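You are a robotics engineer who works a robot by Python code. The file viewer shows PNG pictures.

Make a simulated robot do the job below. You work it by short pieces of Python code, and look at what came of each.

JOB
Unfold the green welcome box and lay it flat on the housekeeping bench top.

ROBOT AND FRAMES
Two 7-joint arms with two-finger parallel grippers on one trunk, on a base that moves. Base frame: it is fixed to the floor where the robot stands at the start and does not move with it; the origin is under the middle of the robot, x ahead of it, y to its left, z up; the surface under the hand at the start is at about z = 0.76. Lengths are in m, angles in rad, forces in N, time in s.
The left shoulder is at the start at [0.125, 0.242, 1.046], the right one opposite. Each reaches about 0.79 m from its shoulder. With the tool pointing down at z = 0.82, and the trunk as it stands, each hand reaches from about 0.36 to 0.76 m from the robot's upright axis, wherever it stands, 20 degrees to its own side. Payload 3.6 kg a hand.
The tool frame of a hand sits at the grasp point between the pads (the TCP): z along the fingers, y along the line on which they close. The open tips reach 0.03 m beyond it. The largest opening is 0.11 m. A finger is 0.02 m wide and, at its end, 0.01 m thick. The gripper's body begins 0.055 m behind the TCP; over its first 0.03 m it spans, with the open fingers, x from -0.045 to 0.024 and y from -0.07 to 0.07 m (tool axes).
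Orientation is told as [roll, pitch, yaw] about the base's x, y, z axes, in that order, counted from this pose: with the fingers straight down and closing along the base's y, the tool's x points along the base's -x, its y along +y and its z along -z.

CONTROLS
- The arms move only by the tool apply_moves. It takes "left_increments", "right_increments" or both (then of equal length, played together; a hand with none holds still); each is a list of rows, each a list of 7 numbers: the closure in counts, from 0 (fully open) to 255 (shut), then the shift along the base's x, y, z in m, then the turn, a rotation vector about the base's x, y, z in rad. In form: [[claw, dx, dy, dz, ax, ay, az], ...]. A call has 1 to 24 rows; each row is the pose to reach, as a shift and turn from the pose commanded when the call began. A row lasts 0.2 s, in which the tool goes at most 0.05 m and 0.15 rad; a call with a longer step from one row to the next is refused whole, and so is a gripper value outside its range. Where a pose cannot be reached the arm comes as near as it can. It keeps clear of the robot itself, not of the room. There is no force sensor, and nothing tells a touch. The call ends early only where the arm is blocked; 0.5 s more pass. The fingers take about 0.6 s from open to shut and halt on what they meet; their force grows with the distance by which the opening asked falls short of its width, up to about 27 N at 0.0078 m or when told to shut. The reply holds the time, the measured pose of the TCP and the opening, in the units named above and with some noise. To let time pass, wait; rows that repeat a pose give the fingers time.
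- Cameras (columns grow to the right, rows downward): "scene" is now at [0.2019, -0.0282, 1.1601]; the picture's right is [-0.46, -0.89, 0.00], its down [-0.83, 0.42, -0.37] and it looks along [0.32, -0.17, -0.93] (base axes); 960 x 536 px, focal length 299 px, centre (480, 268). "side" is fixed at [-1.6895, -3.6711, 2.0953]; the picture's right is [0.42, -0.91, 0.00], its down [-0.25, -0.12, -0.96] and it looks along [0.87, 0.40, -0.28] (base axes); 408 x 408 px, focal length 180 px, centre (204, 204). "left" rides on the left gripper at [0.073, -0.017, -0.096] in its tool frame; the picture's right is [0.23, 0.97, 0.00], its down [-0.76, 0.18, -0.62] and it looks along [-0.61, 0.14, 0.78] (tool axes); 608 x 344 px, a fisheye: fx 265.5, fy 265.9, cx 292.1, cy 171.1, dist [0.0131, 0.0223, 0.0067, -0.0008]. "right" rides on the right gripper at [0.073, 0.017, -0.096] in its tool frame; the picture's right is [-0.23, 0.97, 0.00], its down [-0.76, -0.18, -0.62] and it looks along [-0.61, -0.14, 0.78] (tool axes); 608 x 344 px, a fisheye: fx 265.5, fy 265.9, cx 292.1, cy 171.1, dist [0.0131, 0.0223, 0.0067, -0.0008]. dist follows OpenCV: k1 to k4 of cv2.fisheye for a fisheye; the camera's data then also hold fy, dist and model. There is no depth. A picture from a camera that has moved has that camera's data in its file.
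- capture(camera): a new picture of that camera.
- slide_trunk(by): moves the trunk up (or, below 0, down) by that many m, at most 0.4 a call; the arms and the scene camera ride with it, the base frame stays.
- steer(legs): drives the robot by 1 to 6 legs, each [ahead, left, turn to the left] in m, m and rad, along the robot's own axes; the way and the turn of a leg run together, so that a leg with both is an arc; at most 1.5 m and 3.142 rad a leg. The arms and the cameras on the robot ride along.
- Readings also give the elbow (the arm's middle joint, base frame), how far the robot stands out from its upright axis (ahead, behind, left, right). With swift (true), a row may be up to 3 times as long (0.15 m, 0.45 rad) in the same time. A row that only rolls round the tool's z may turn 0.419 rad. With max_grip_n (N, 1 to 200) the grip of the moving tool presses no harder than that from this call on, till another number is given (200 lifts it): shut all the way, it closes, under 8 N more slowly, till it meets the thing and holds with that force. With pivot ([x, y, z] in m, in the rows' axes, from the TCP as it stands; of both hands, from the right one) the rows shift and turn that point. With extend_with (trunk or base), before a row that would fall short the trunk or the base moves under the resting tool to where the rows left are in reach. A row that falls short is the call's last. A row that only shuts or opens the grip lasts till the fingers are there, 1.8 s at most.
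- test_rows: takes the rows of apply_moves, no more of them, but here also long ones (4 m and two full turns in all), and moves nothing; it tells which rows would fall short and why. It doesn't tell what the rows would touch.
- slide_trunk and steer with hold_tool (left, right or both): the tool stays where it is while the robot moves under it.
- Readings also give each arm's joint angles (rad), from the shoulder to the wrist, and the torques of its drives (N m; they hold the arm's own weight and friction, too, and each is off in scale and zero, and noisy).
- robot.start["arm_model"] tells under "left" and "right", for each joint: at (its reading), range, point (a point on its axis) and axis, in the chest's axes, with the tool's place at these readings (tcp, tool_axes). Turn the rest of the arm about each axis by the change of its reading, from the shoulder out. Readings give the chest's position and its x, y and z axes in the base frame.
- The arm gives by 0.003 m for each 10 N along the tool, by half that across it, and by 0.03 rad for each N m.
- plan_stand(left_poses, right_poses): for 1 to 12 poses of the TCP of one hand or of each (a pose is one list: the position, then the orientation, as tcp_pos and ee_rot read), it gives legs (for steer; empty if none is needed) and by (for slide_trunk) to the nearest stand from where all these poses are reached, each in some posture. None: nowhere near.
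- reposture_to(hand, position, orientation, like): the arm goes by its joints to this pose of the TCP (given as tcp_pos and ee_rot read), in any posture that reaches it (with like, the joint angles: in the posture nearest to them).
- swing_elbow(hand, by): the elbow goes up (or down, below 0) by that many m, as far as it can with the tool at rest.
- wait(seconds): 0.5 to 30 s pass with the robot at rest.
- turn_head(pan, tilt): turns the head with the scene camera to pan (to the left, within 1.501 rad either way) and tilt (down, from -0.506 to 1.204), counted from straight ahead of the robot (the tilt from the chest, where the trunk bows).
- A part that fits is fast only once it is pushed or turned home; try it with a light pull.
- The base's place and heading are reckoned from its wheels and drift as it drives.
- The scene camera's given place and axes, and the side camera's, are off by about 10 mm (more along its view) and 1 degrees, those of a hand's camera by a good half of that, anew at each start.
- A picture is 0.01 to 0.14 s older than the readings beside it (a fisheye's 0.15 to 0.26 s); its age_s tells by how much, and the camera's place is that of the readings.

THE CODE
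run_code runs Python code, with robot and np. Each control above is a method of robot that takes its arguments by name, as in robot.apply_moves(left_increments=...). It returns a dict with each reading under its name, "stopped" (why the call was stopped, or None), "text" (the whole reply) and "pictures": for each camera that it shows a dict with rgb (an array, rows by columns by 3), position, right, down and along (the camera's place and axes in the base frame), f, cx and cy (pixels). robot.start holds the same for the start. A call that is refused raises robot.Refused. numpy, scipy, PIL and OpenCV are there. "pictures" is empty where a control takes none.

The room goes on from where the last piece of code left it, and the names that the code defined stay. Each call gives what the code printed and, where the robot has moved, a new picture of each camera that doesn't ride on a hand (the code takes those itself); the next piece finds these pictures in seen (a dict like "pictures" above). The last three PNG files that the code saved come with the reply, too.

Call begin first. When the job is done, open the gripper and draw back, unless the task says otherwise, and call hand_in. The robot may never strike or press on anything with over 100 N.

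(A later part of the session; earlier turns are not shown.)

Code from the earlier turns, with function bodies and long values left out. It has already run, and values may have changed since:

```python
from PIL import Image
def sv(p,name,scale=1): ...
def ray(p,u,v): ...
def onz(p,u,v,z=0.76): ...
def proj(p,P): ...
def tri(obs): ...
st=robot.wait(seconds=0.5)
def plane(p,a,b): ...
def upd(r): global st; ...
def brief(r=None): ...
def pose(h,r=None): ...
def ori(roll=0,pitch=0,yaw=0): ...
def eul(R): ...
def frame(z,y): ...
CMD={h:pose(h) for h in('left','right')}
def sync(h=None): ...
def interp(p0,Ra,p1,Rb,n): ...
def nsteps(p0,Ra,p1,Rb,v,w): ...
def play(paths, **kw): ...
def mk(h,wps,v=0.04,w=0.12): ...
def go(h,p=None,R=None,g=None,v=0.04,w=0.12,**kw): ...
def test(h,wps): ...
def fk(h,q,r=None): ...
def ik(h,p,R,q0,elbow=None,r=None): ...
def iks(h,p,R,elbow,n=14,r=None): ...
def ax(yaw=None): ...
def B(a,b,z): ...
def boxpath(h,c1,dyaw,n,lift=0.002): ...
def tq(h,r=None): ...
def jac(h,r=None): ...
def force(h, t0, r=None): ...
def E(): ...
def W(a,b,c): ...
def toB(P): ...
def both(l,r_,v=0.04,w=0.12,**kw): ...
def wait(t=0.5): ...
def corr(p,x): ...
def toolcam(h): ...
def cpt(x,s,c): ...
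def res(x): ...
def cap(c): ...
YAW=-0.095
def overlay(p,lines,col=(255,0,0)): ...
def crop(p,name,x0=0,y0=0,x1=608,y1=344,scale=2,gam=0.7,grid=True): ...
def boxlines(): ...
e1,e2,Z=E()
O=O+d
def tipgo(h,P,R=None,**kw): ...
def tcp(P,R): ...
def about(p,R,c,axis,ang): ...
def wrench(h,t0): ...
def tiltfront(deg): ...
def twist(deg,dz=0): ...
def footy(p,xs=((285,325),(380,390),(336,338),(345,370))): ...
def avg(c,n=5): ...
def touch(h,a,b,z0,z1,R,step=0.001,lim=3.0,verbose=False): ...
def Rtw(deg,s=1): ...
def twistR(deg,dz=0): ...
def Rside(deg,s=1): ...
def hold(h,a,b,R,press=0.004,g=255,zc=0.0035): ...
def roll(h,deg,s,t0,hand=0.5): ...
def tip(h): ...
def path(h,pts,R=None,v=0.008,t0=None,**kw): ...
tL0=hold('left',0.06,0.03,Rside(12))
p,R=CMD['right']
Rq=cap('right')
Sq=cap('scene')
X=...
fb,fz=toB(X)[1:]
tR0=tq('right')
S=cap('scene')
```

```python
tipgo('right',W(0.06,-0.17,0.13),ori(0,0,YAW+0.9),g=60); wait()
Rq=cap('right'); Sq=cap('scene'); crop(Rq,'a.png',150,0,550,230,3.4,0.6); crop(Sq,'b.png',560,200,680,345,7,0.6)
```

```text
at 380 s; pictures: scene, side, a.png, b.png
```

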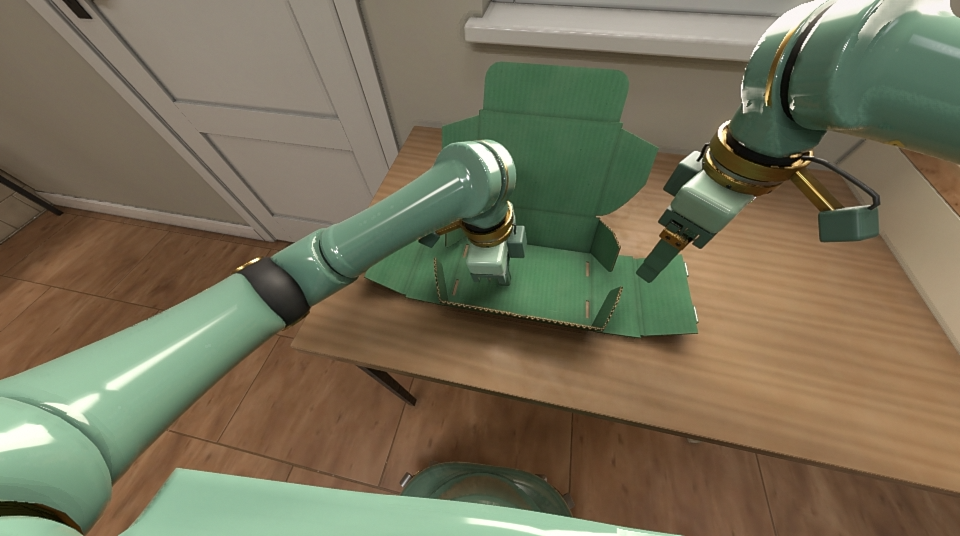

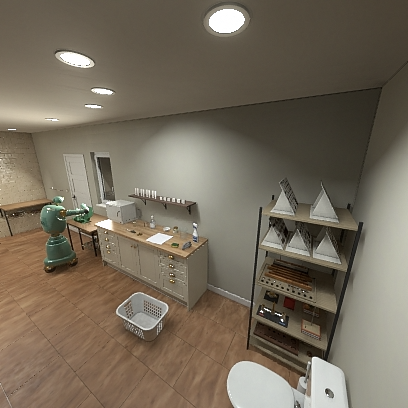

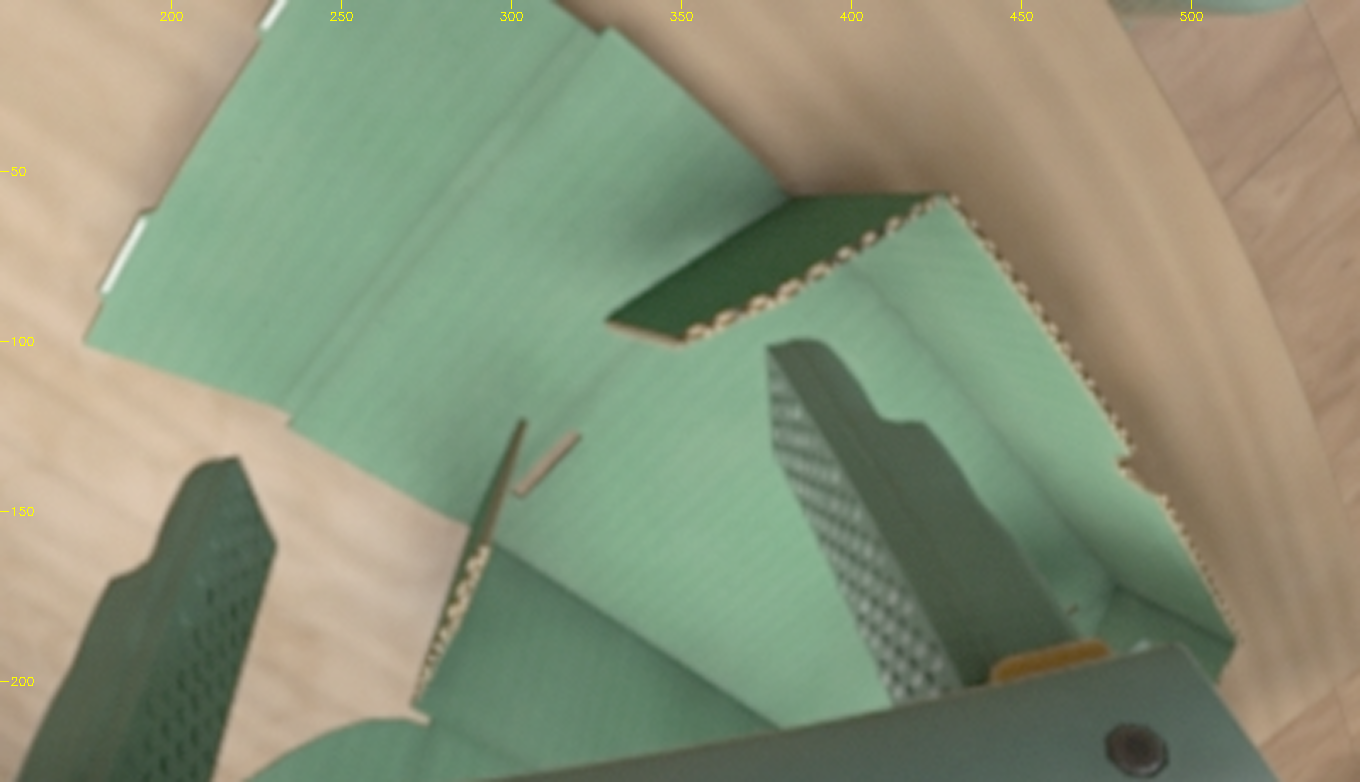

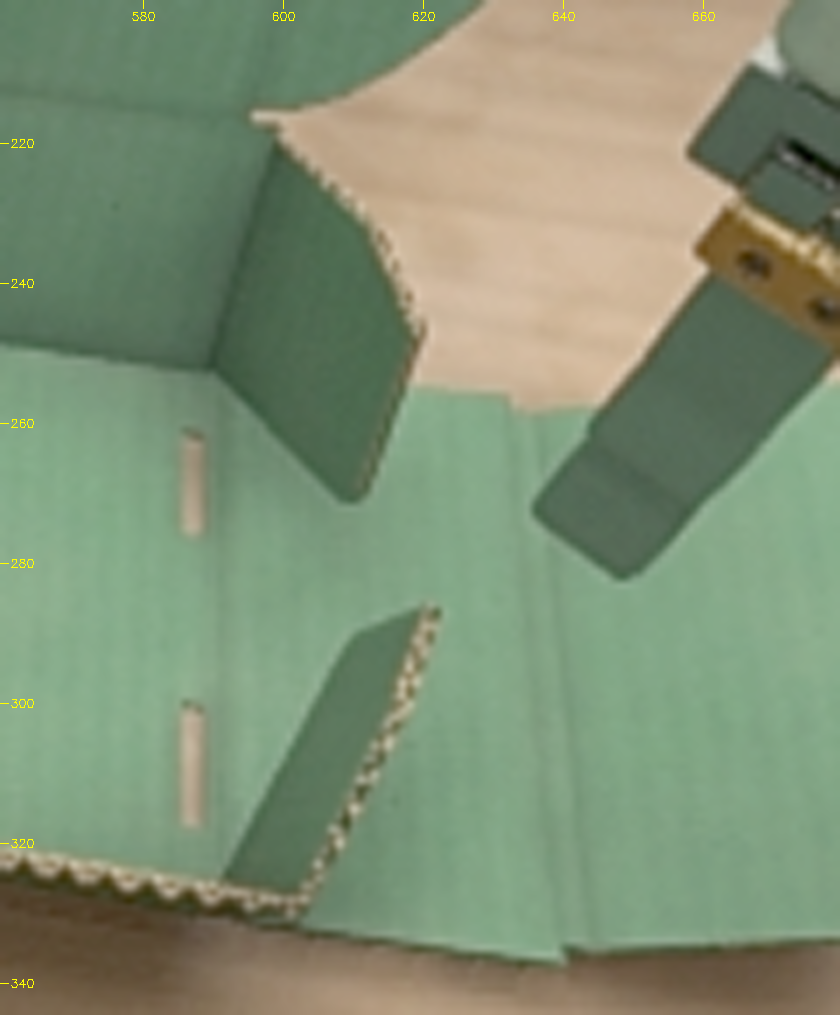

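```python
def px(X,Y,x0,y0,s): return (x0+X/s-.5,y0+Y/s-.5)
def T(n,*obs):
    X,e=tri(obs); print(n,toB(X),e); return toB(X)
A=lambda X,Y:(Rq,*px(X,Y,150,0,3.4)); Bq=lambda X,Y:(Sq,*px(X,Y,560,200,7))
T('front top R',A(945,198),Bq(296,908)); T('front ear tip top',A(682,342),Bq(431,609)); T('front ear tip bot',A(607,320),Bq(357,634))
T('rear top R',A(416,705),Bq(280,132)); T('rear ear tip top',A(484,548),Bq(421,332)); T('rear ear tip bot',A(522,421),Bq(358,500))
T('R foot rear',A(84,343),(Sq,681.3,254.5)); T('R outer front',A(610,28),Bq(563,962))
```

```text
front top R [-0.0268 -0.1089  0.0639] [0.0006, 0.0006]
front ear tip top [ 0.0387 -0.1342  0.0735] [0.0004, 0.0004]
front ear tip bot [ 0.0553 -0.135   0.0318] [0.0002, 0.0002]
rear top R [ 0.1721 -0.11    0.0655] [0.0003, 0.0003]
rear ear tip top [ 0.1073 -0.135   0.0768] [0.0003, 0.0003]
rear ear tip bot [ 0.0903 -0.1351  0.0354] [0.0009, 0.0009]
R foot rear [ 0.1364 -0.245   0.0456] [0.0009, 0.0009]
R outer front [-0.0039 -0.182   0.0104] [0.0012, 0.0012]
at 380 s; pictures: none, as the robot has not moved
```

```python
O=O-0.003*e1+0.002*e2
def earpose(phi,s,tilt=21,h=0.035,r=0.045,off=0.0):
    ph=np.radians(phi); tl=np.radians(tilt)
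    t=-np.sin(tl)*e1+np.cos(tl)*Z; n=np.cos(tl)*e1+np.sin(tl)*Z
    d=np.cos(ph)*s*e2+np.sin(ph)*n; m=-np.sin(ph)*s*e2+np.cos(ph)*n
    mh=m-Z*(m@Z); mh/=np.linalg.norm(mh)
    P=W(0,s*0.111,0.002)+h*t+r*d+0.0014*m+(0.01+off)*mh
    R=frame(-Z,np.cross(-Z,-mh))
    return tcp(P,R),R
p0,R0_=earpose(69,-1,off=0.008); print(eul(R0_),toB(p0))
wp=[(p0+[0,0,0.07],R0_,255),(p0,R0_)]+[earpose(f,-1) for f in (69,60,50,40,30,20,10,0,-10,-20)]
t=test('right',wp)
assert 'short' not in t
play({'right':mk('right',wp[:1])}); play({'right':mk('right',wp[1:],v=0.012,w=0.09)}); wait()
S1_=cap('scene'); R1_=cap('right')
play({'right':mk('right',[earpose(f,-1) for f in (-10,0,15)]+[(earpose(15,-1,off=0.01)[0]+[0,0,0.06],earpose(15,-1)[1])],v=0.012,w=0.09)}); wait()
S2_=cap('scene'); R2_=cap('right')
Image.fromarray(np.hstack([crop(p,None,540,280,700,390,4.5,0.6) for p in (S1_,S2_)])).save('a.png')
Image.fromarray(np.hstack([crop(p,None,180,0,460,200,2.6,0.6) for p in (R1_,R2_)])).save('b.png')
```

```text
[0.     0.     1.1317] [ 0.0332 -0.1089  0.0799]
every row is in reach
at 393 s; pictures: scene, side, a.png, b.png
```

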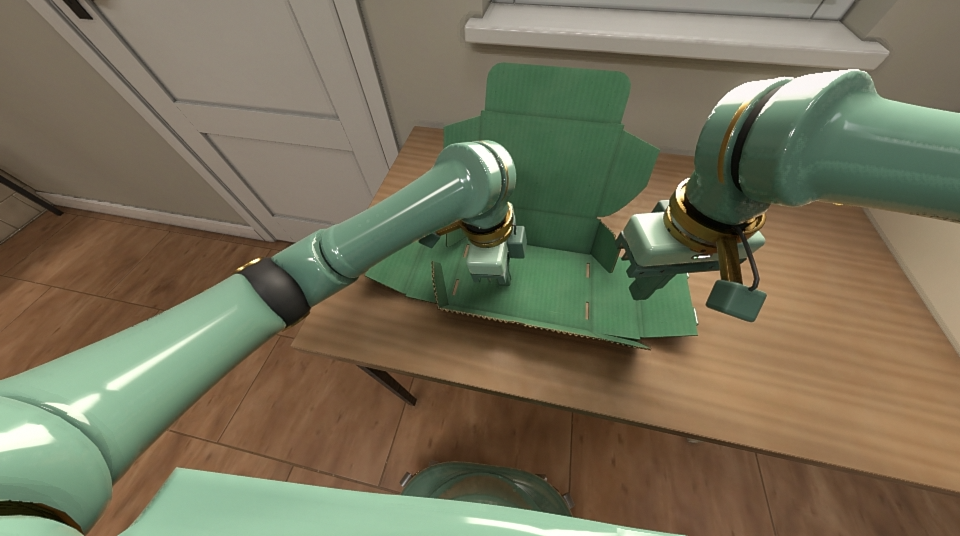

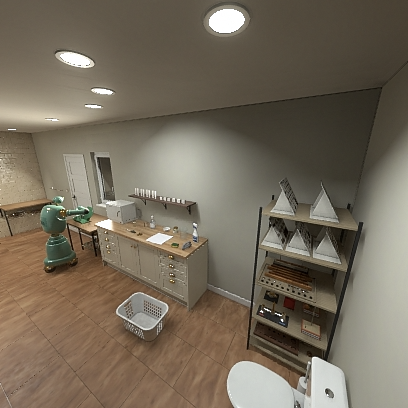

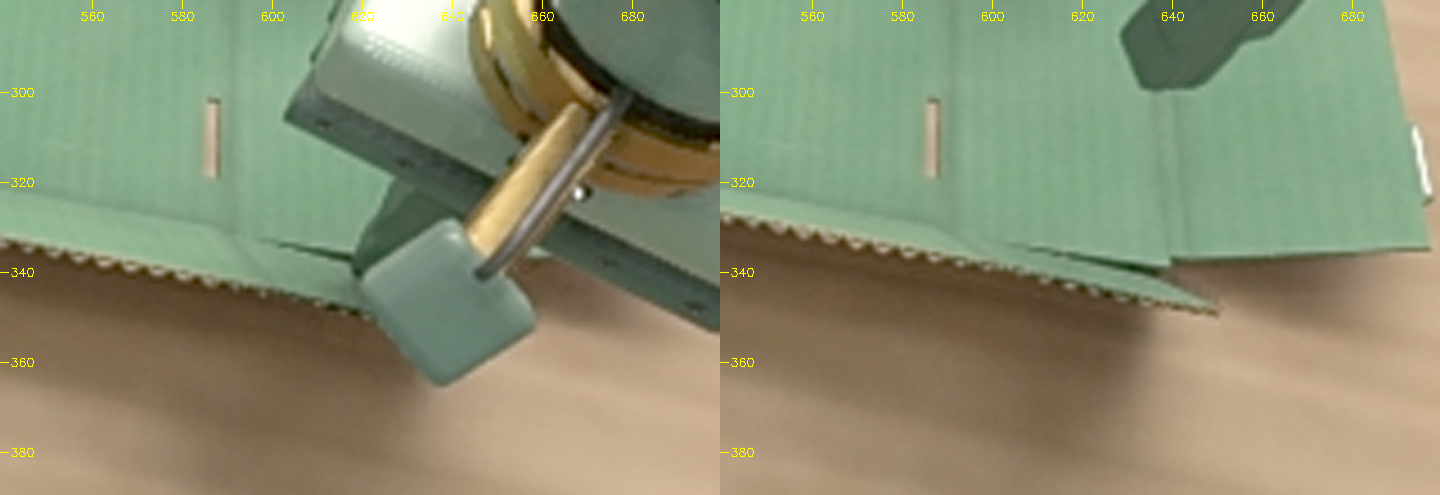

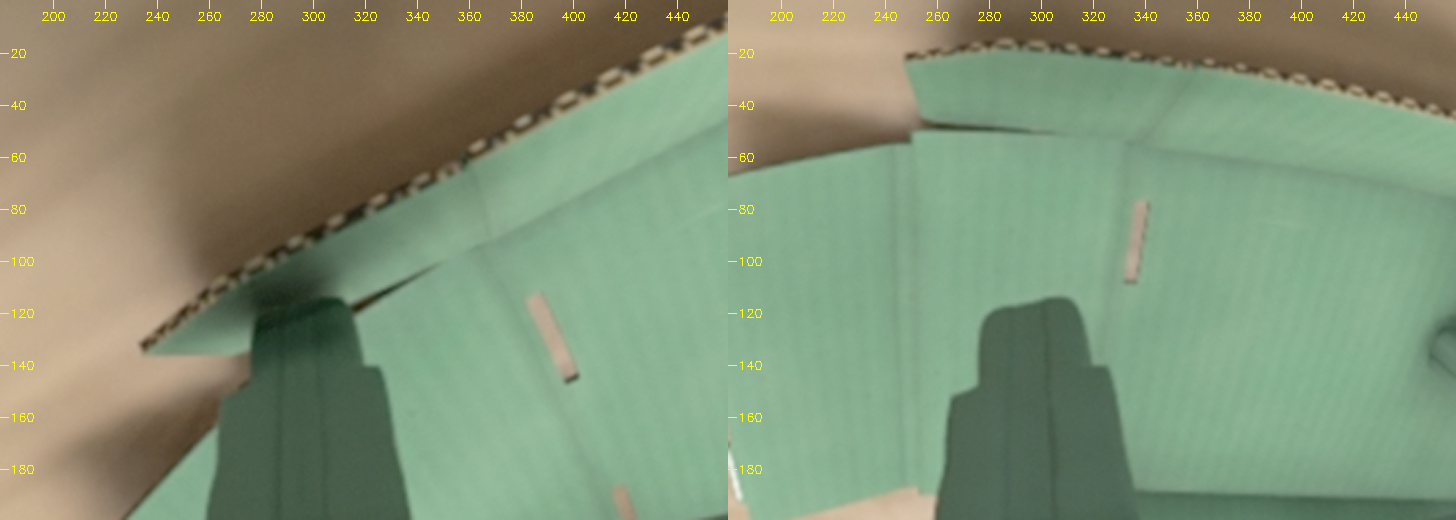

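```python
pt=T('ear tip top',(R2_,248,21.4),(S2_,650.4,349.3))
def online(p,uv,q,l0,l1):
    n,c=plane(q,l0,l1); o,d=ray(p,*uv); return toB(o+d*(c-n@o)/(n@d))
def onb(p,uv,b):
    o,d=ray(p,*uv); n=E()[1]; return toB(o+d*((O@n+b)-n@o)/(n@d))
S=cap('scene'); crop(S,'a.png',420,250,680,360,5,0.6)
print(onb(S,(436,308.5),0.111), onb(R2_,(357.2,25.7),-0.111))
```

```text
ear tip top [-0.0307 -0.1816  0.0427] [0.0017, 0.0017]
[-0.0434  0.111   0.0808] [-0.0323 -0.111   0.0528]
at 393 s; pictures: a.png
```

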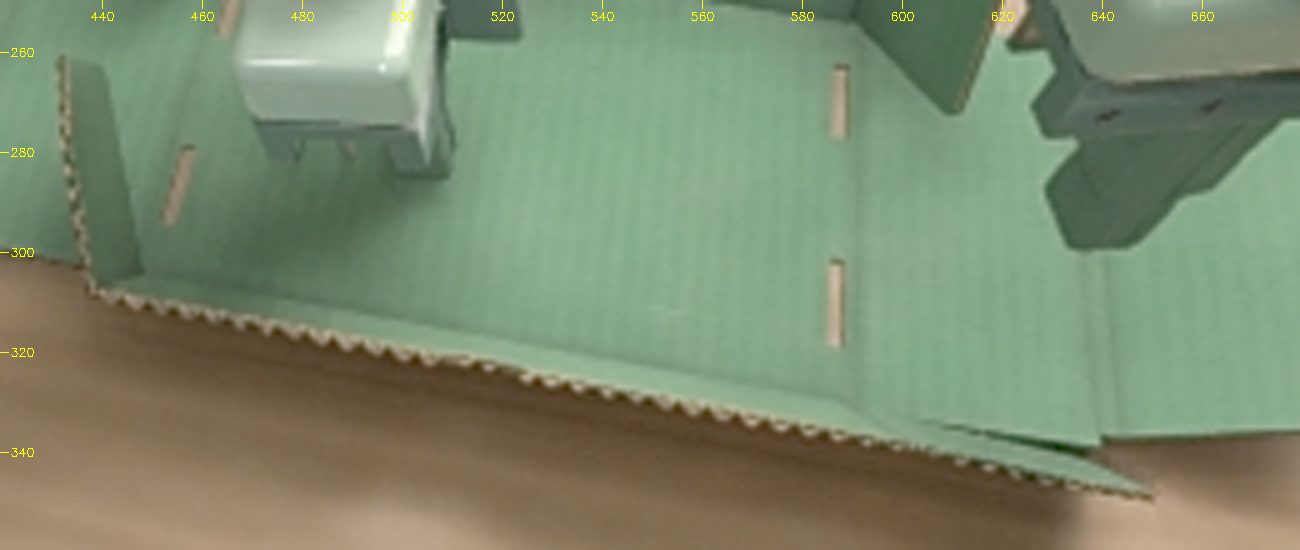

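```python
def earpinch(phi,s,tilt,h=0.06,r=0.038,up=0.0):
    ph=np.radians(phi); tl=np.radians(tilt)
    t=-np.sin(tl)*e1+np.cos(tl)*Z; n=np.cos(tl)*e1+np.sin(tl)*Z
    d=np.cos(ph)*s*e2+np.sin(ph)*n; m=-np.sin(ph)*s*e2+np.cos(ph)*n
    return W(0.0014,s*0.111,0.002)+(h+up)*t+r*d, frame(-t,s*m)
p1,Rr=earpinch(0,-1,20,up=0.05); print(eul(Rr))
wp=[(p1,Rr,130),earpinch(0,-1,20)]
t=test('right',wp+[earpinch(0,-1,2),earpinch(-23,-1,2)])
assert 'short' not in t
play({'right':mk('right',wp[:1])}); play({'right':mk('right',wp[1:],v=0.012)}); wait(); crop(cap('right'),'a.png',150,0,450,220,3,0.6)
go('right',g=255,max_grip_n=5); wait(); print(st['right_grip_width'])
play({'right':mk('right',[earpinch(0,-1,10),earpinch(0,-1,2)]+[earpinch(f,-1,2) for f in (-6,-12,-18,-23)],v=0.008,w=0.05)}); wait(1.0); print(st['right_grip_width'])
crop(cap('right'),'b.png',150,0,450,220,3,0.6)
```

```text
[-0.3491  0.      1.4758]
right hand would fall short: row 1, 2 (row 1: joint 4 at its end (1 is at the shoulder); short by 0.026 m and 0.541 rad; another posture of the arm reaches the last pose; with extend_with the robot looks for a place from which the rows are in reach)
Traceback (most recent call last):
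  File "code64", line 10, in <module>
    assert 'short' not in t
           ^^^^^^^^^^^^^^^^
AssertionError
at 393 s; pictures: scene, side
```

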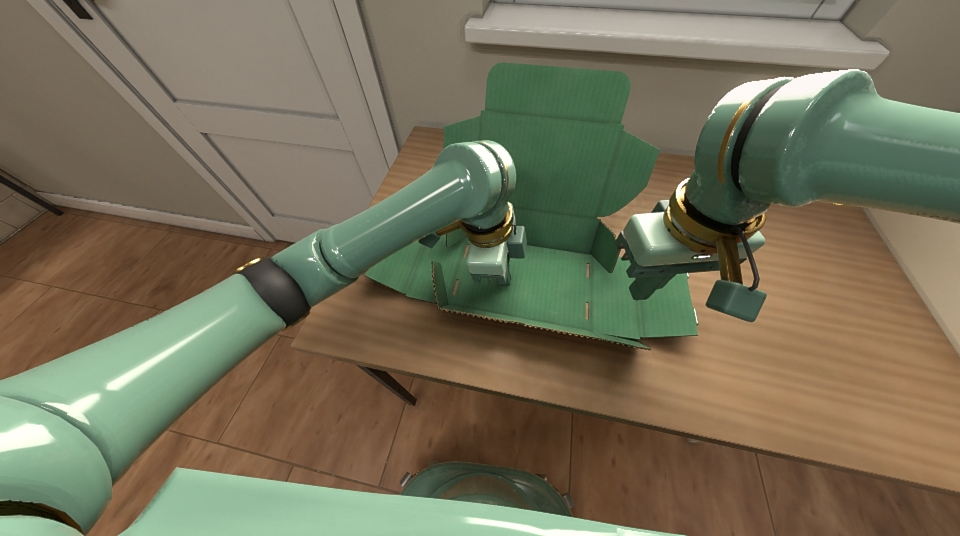

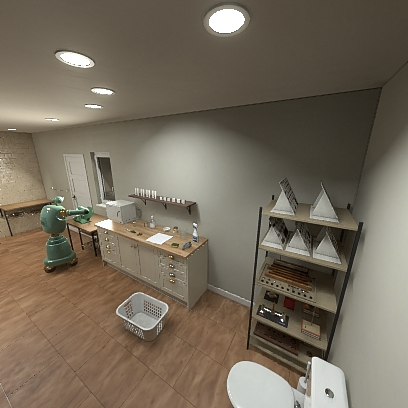

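```python
p1,Rr=earpinch(0,-1,6,up=0.05)
wp=[(p1,Rr,50),earpinch(0,-1,6,h=0.055)]
t=test('right',wp+[earpinch(0,-1,2),earpinch(-23,-1,2)])
assert 'short' not in t
play({'right':mk('right',wp[:1])}); play({'right':mk('right',wp[1:],v=0.012)}); wait(); crop(cap('right'),'a.png',150,0,450,220,3,0.6)
play({'right':[(*CMD['right'],g) for g in range(70,251,20)]}); go('right',g=255,max_grip_n=5); wait(); print(st['right_grip_width'])
play({'right':mk('right',[earpinch(0,-1,2,h=0.055)]+[earpinch(f,-1,2,h=0.055) for f in (-6,-12,-18,-23)],v=0.008,w=0.05)}); wait(1.0); print(st['right_grip_width'])
crop(cap('right'),'b.png',150,0,450,220,3,0.6)
```

```text
every row is in reach
0.0042
0.0027
at 406 s; pictures: scene, side, a.png, b.png
```

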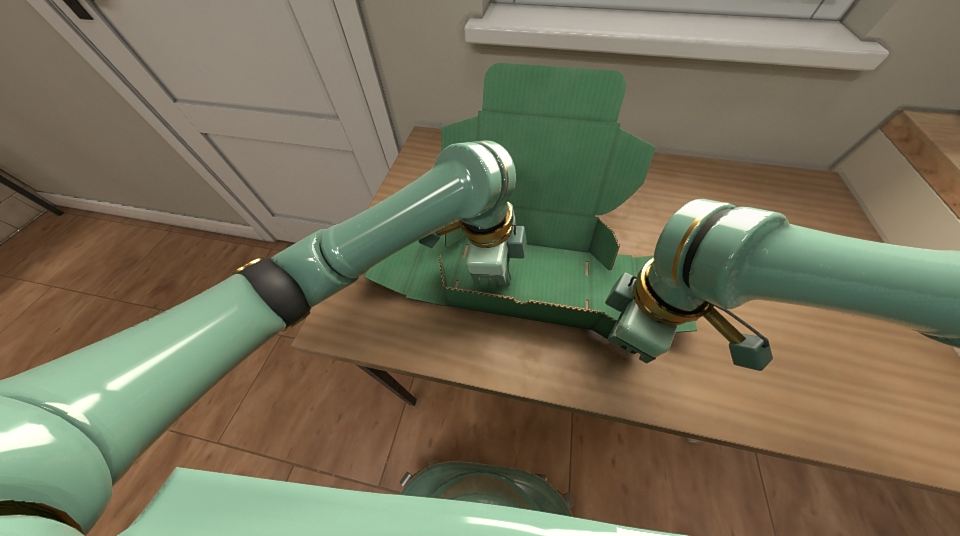

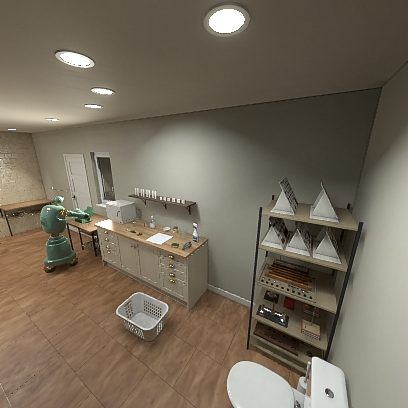

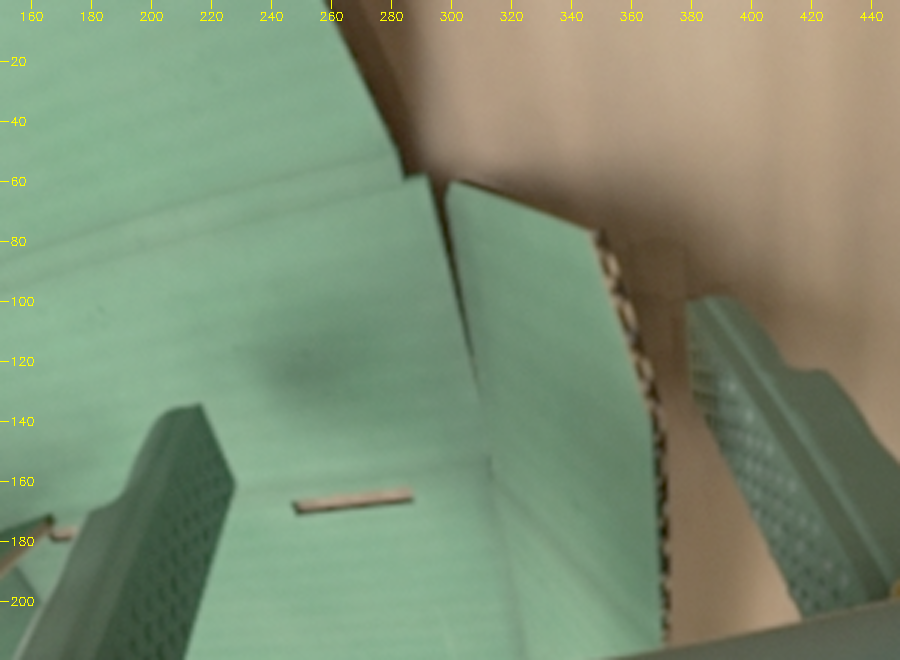

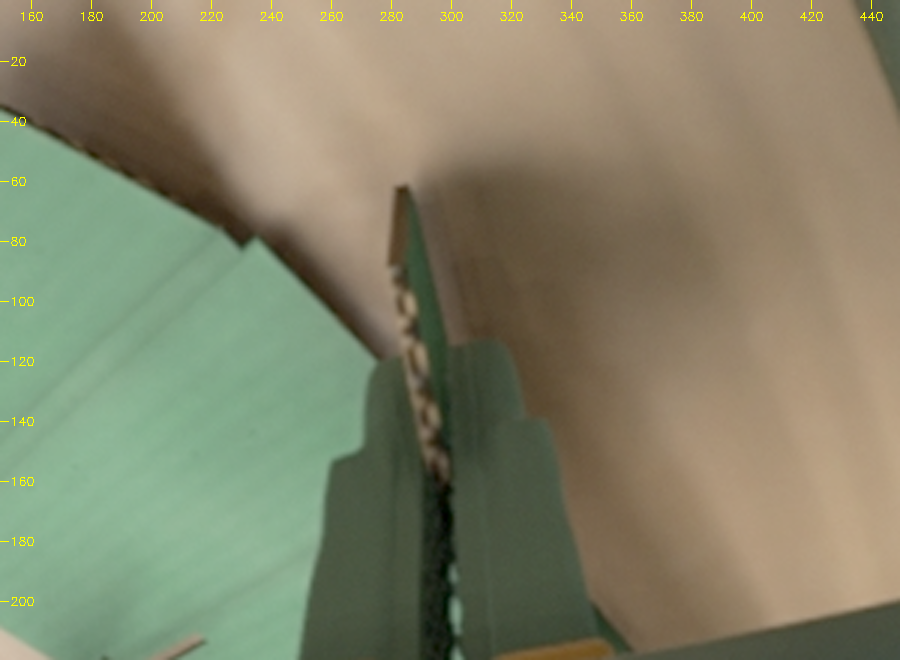

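```python
play({'right':mk('right',[earpinch(f,-1,2,h=0.055) for f in (-15,-8)],v=0.008,w=0.05)})
go('right',g=110); wait(); Rq=cap('right')
go('right',*earpinch(0,-1,2,h=0.055,up=0.07),v=0.015); wait(); Rq2=cap('right'); Sq=cap('scene')
Image.fromarray(np.hstack([crop(p,None,200,20,420,210,3.3,0.6) for p in (Rq,Rq2)])).save('a.png'); crop(Sq,'b.png',420,260,680,360,5,0.6)
```

```text
dev right [-0.0008  0.0021  0.0026] 0.007
at 411 s; pictures: scene, side, a.png, b.png
```

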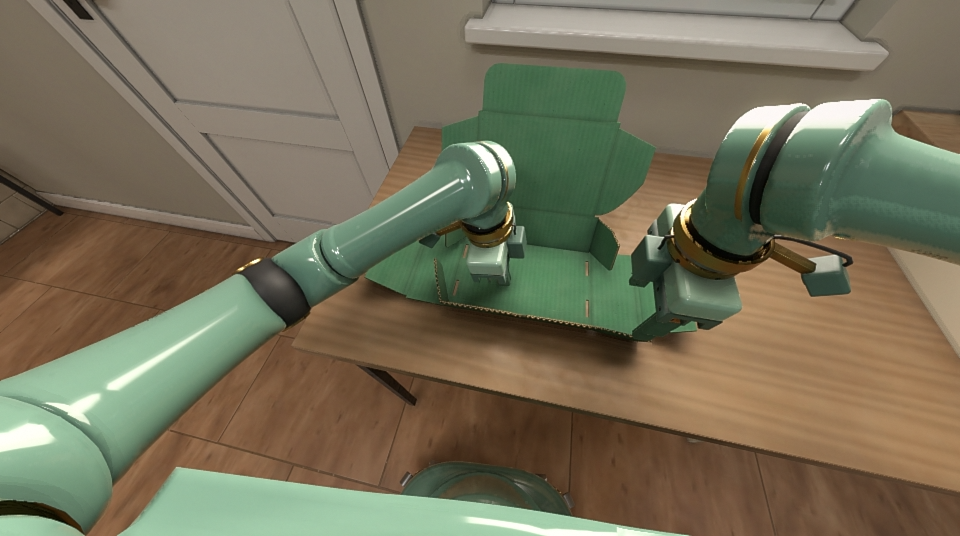

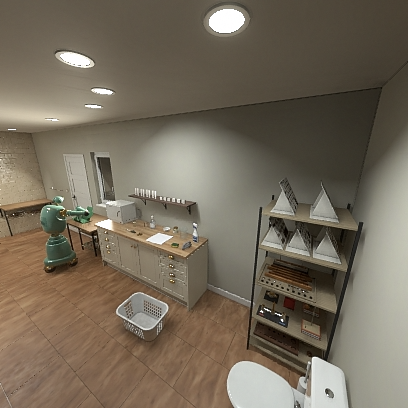

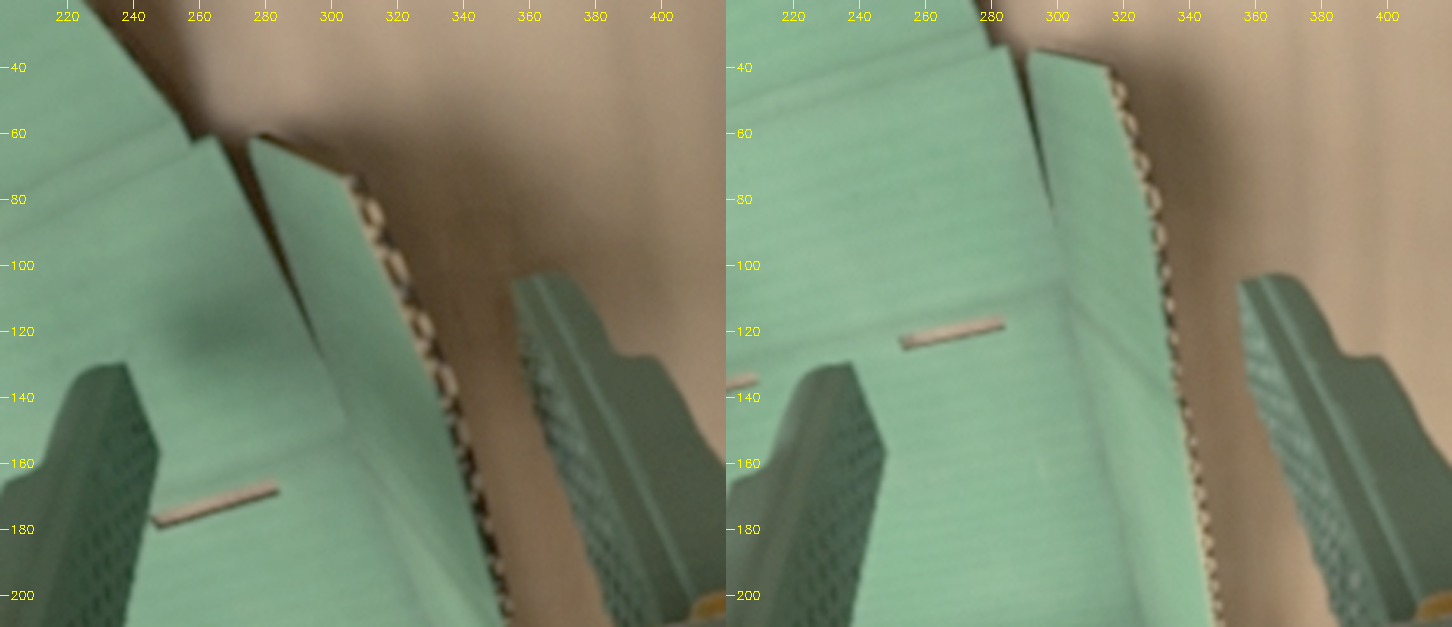

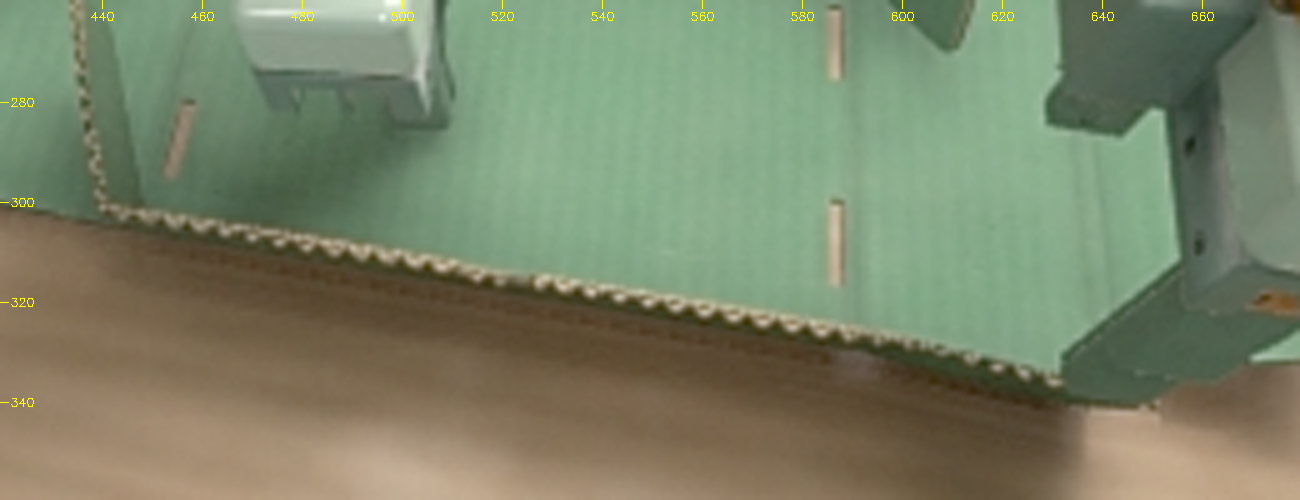

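```python
def flap(H0,t,d0,n,phi,r,h,gam,back=0.0):
    ph=np.radians(phi); g=np.radians(gam)
    d=np.cos(ph)*d0+np.sin(ph)*n
    z=-(np.cos(g)*t+np.sin(g)*d); x=np.cos(g)*d-np.sin(g)*t
    return H0+h*t+r*d-back*z, frame(z,np.cross(z,x))
def rear(phi,s,tau,back=0.0):
    tl=np.radians(tau); t=np.sin(tl)*e1+np.cos(tl)*Z; n=-np.cos(tl)*e1+np.sin(tl)*Z
    return flap(W(0.1476,s*0.111,0.002),t,s*e2,n,phi,0.05,0.043,50,back)
seq=[rear(f,-1,23) for f in (69,55,40,25,10)]+[rear(10,-1,12),rear(5,-1,1)]+[rear(f,-1,1) for f in (-5,-13,-21)]
print([eul(x[1]).round(2) for x in seq[::3]])
pre=rear(69,-1,23,0.07); print(toB(pre[0]))
t=test('right',[(W(0.03,-0.16,0.16),ori(0,0,YAW+0.8)),pre]+seq)
```

```text
[array([ 0.16, -0.49,  0.17]), array([ 0.46, -0.64,  0.72]), array([ 0.03, -0.87,  1.37]), array([ 0.03, -0.88,  1.82])]
[ 0.0929 -0.1481  0.1208]
every row is in reach
at 411 s; pictures: scene, side
```

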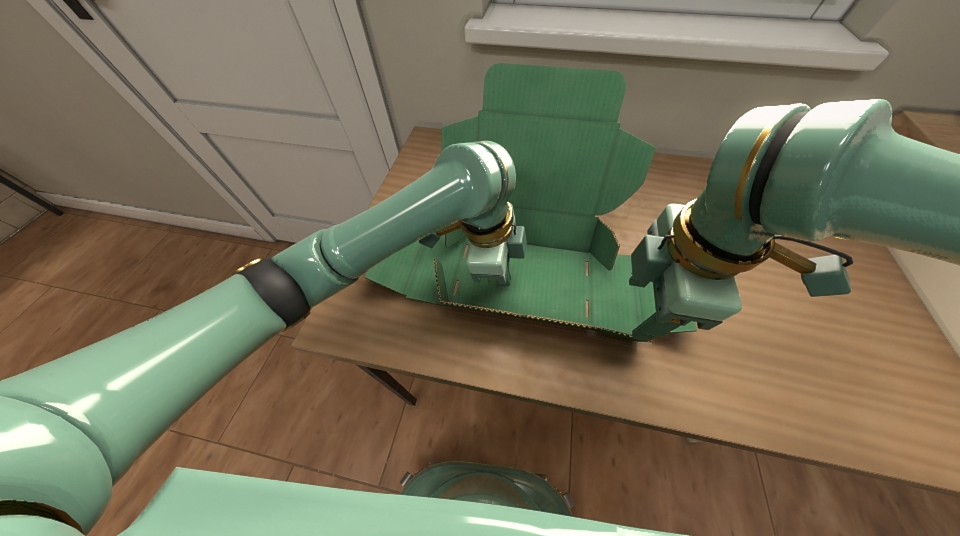

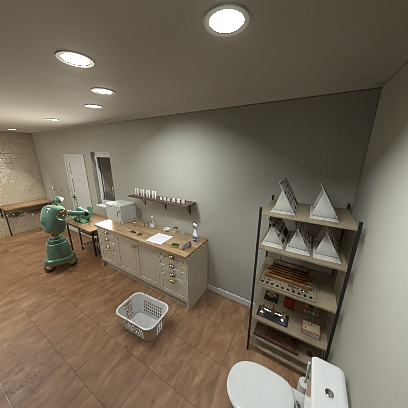

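```python
play({'right':mk('right',[(W(0.03,-0.16,0.16),ori(0,0,YAW+0.8),170),pre])}); wait()
def earlines(H0,t,d0,n,phi):
    ph=np.radians(phi); d=np.cos(ph)*d0+np.sin(ph)*n
    P=[H0+0.004*t,H0+0.006*t+0.07*d,H0+0.051*t+0.07*d,H0+0.066*t]
    return [(P[i],P[(i+1)%4]) for i in range(4)]
tl=np.radians(23); Ls=earlines(W(0.1476,-0.111,0.002),np.sin(tl)*e1+np.cos(tl)*Z,-e2,-np.cos(tl)*e1+np.sin(tl)*Z,69)
Rq=cap('right'); crop(overlay(Rq,Ls),'a.png')
```

```text
at 415 s; pictures: scene, side, a.png
```

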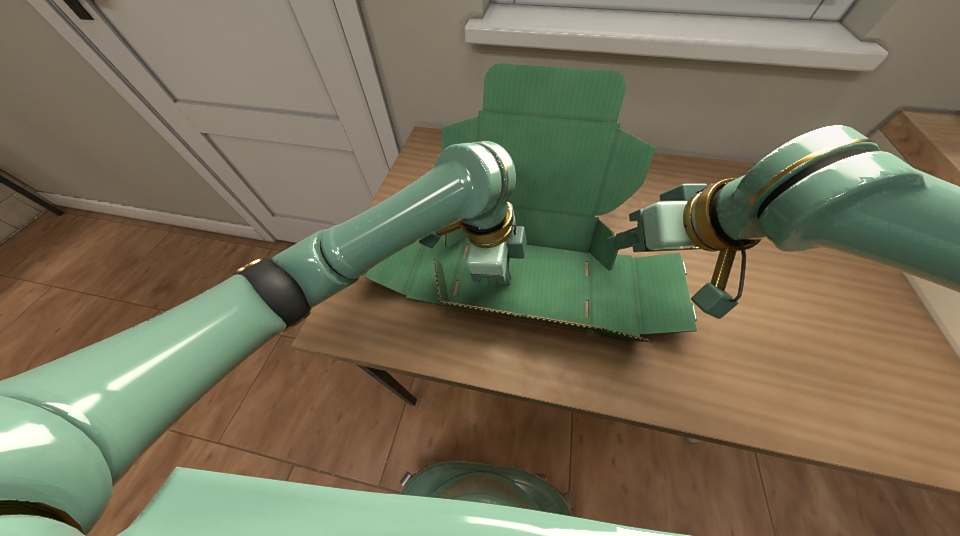

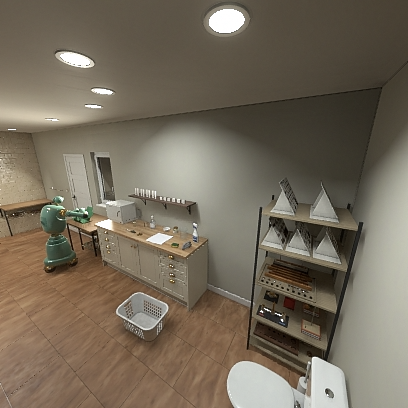

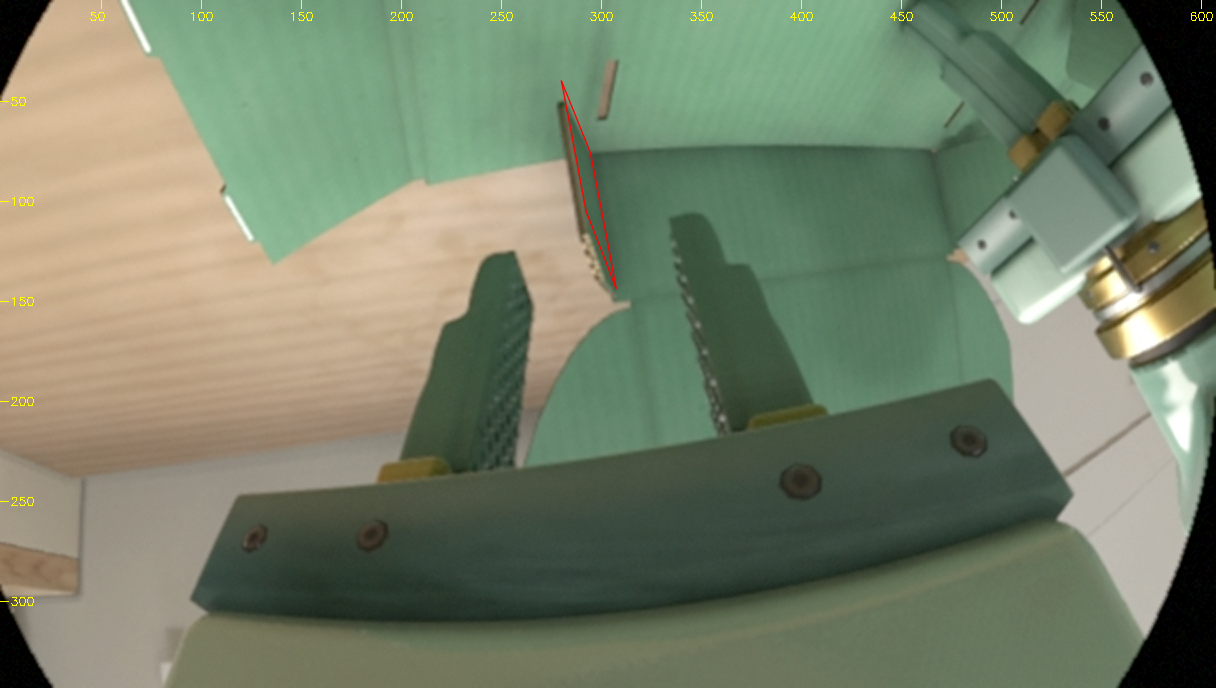

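```python
go('right',*seq[0],v=0.015); play({'right':[(*CMD['right'],g) for g in (200,225,245)]}); go('right',g=255,max_grip_n=10); wait(); print(st['right_grip_width'])
play({'right':mk('right',seq[1:7],v=0.01,w=0.06)}); print(st['right_grip_width']); crop(cap('scene'),'a.png',440,40,760,350,3,0.6)
play({'right':mk('right',seq[7:],v=0.01,w=0.06)}); wait(1.0); print(st['right_grip_width'],force('left',tL0))
crop(cap('right'),'b.png'); brief()
```

```text
0.0025
  dev right [ 0.0015 -0.003  -0.0012] 0.018
0.0029
  dev right [ 0.0013 -0.0034  0.0007] 0.01
0.0028 [  4.9  -6.4 -13.1]
t 431.1 stopped None
  left [0.345, 0.0034, 0.7953] [0.0, -0.205, -1.666] w 0.0 q [1.105, 0.229, -1.014, 1.792, 1.805, -2.262, 0.393]
  right [0.4345, -0.203, 0.8055] [0.02, -0.88, 1.818] w 0.0028 q [1.203, 0.742, -0.993, 1.286, 2.52, -1.745, -0.939]
at 431 s; pictures: scene, side, a.png, b.png
```

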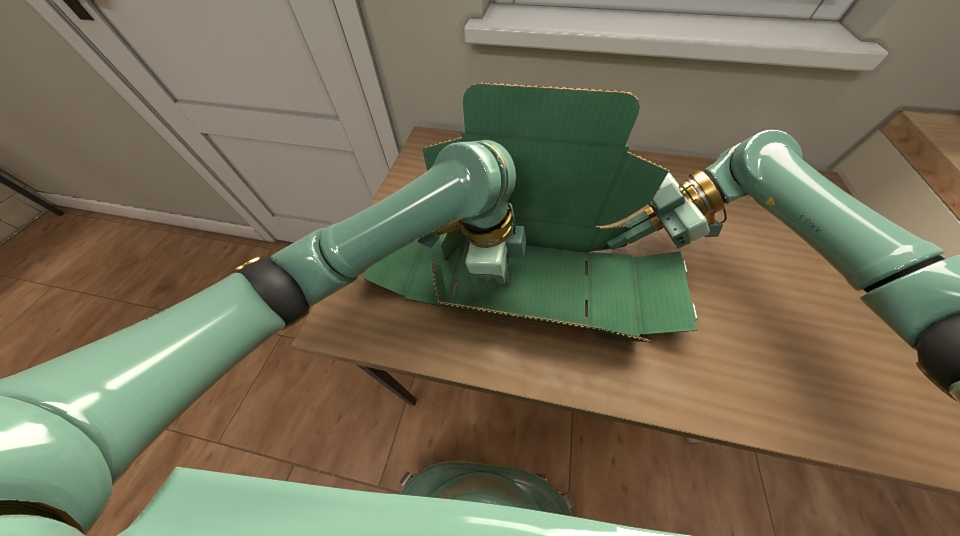

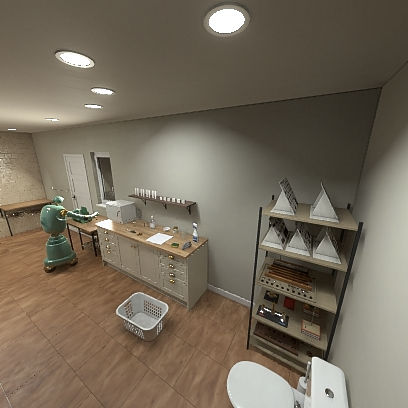

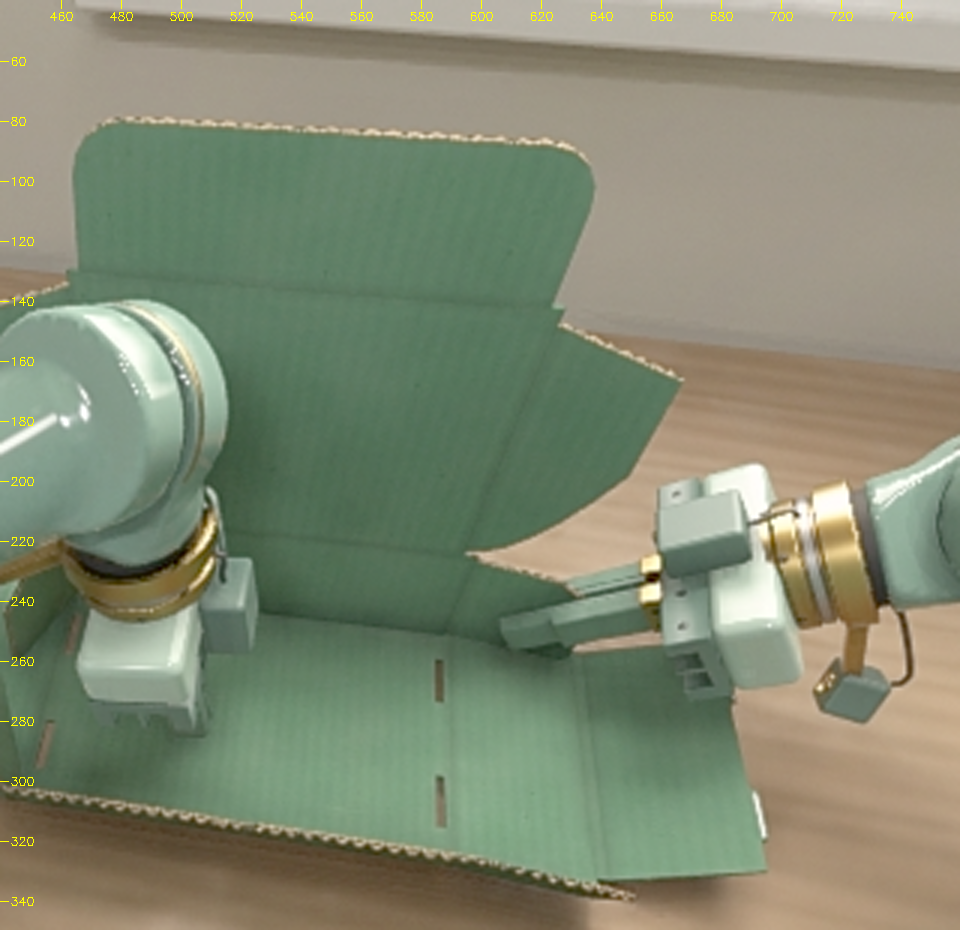

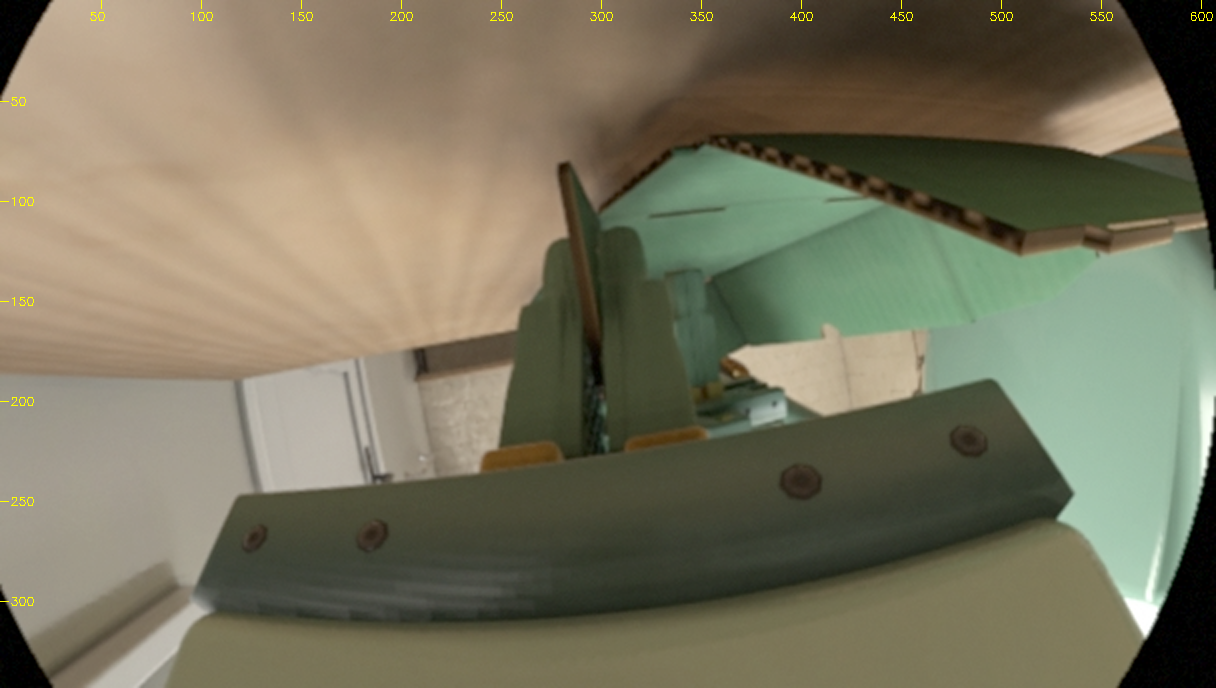

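```python
play({'right':mk('right',[rear(-12,-1,3),rear(-4,-1,10),rear(-4,-1,16)],v=0.01,w=0.06)})
go('right',g=170); wait(); Rq=cap('right')
go('right',*rear(-4,-1,16,0.08),v=0.02); 
go('right',W(0.10,-0.27,0.20),frame(e2*0.75+e1*0.45-Z*0.35,-e1),g=60); wait(); brief()
Rq2=cap('right'); Sq=cap('scene')
crop(Rq,'a.png',180,40,480,200,3.5,0.6); crop(Rq2,'b.png',0,0,608,260,2.3,0.6); crop(Sq,'c.png',540,50,720,290,4.5,0.6)
```

```text
dev right [ 0.0021 -0.0027  0.0001] 0.009
t 438.3 stopped None
  left [0.3473, 0.0019, 0.7939] [0.004, -0.207, -1.663] w 0.0 q [1.101, 0.227, -1.011, 1.794, 1.794, -2.26, 0.387]
  right [0.3549, -0.3028, 0.9604] [-0.499, -1.137, 1.478] w 0.0844 q [0.942, 1.707, -0.909, 2.164, 2.857, -0.506, -1.421]
at 438 s; pictures: scene, side, a.png, b.png, c.png
```

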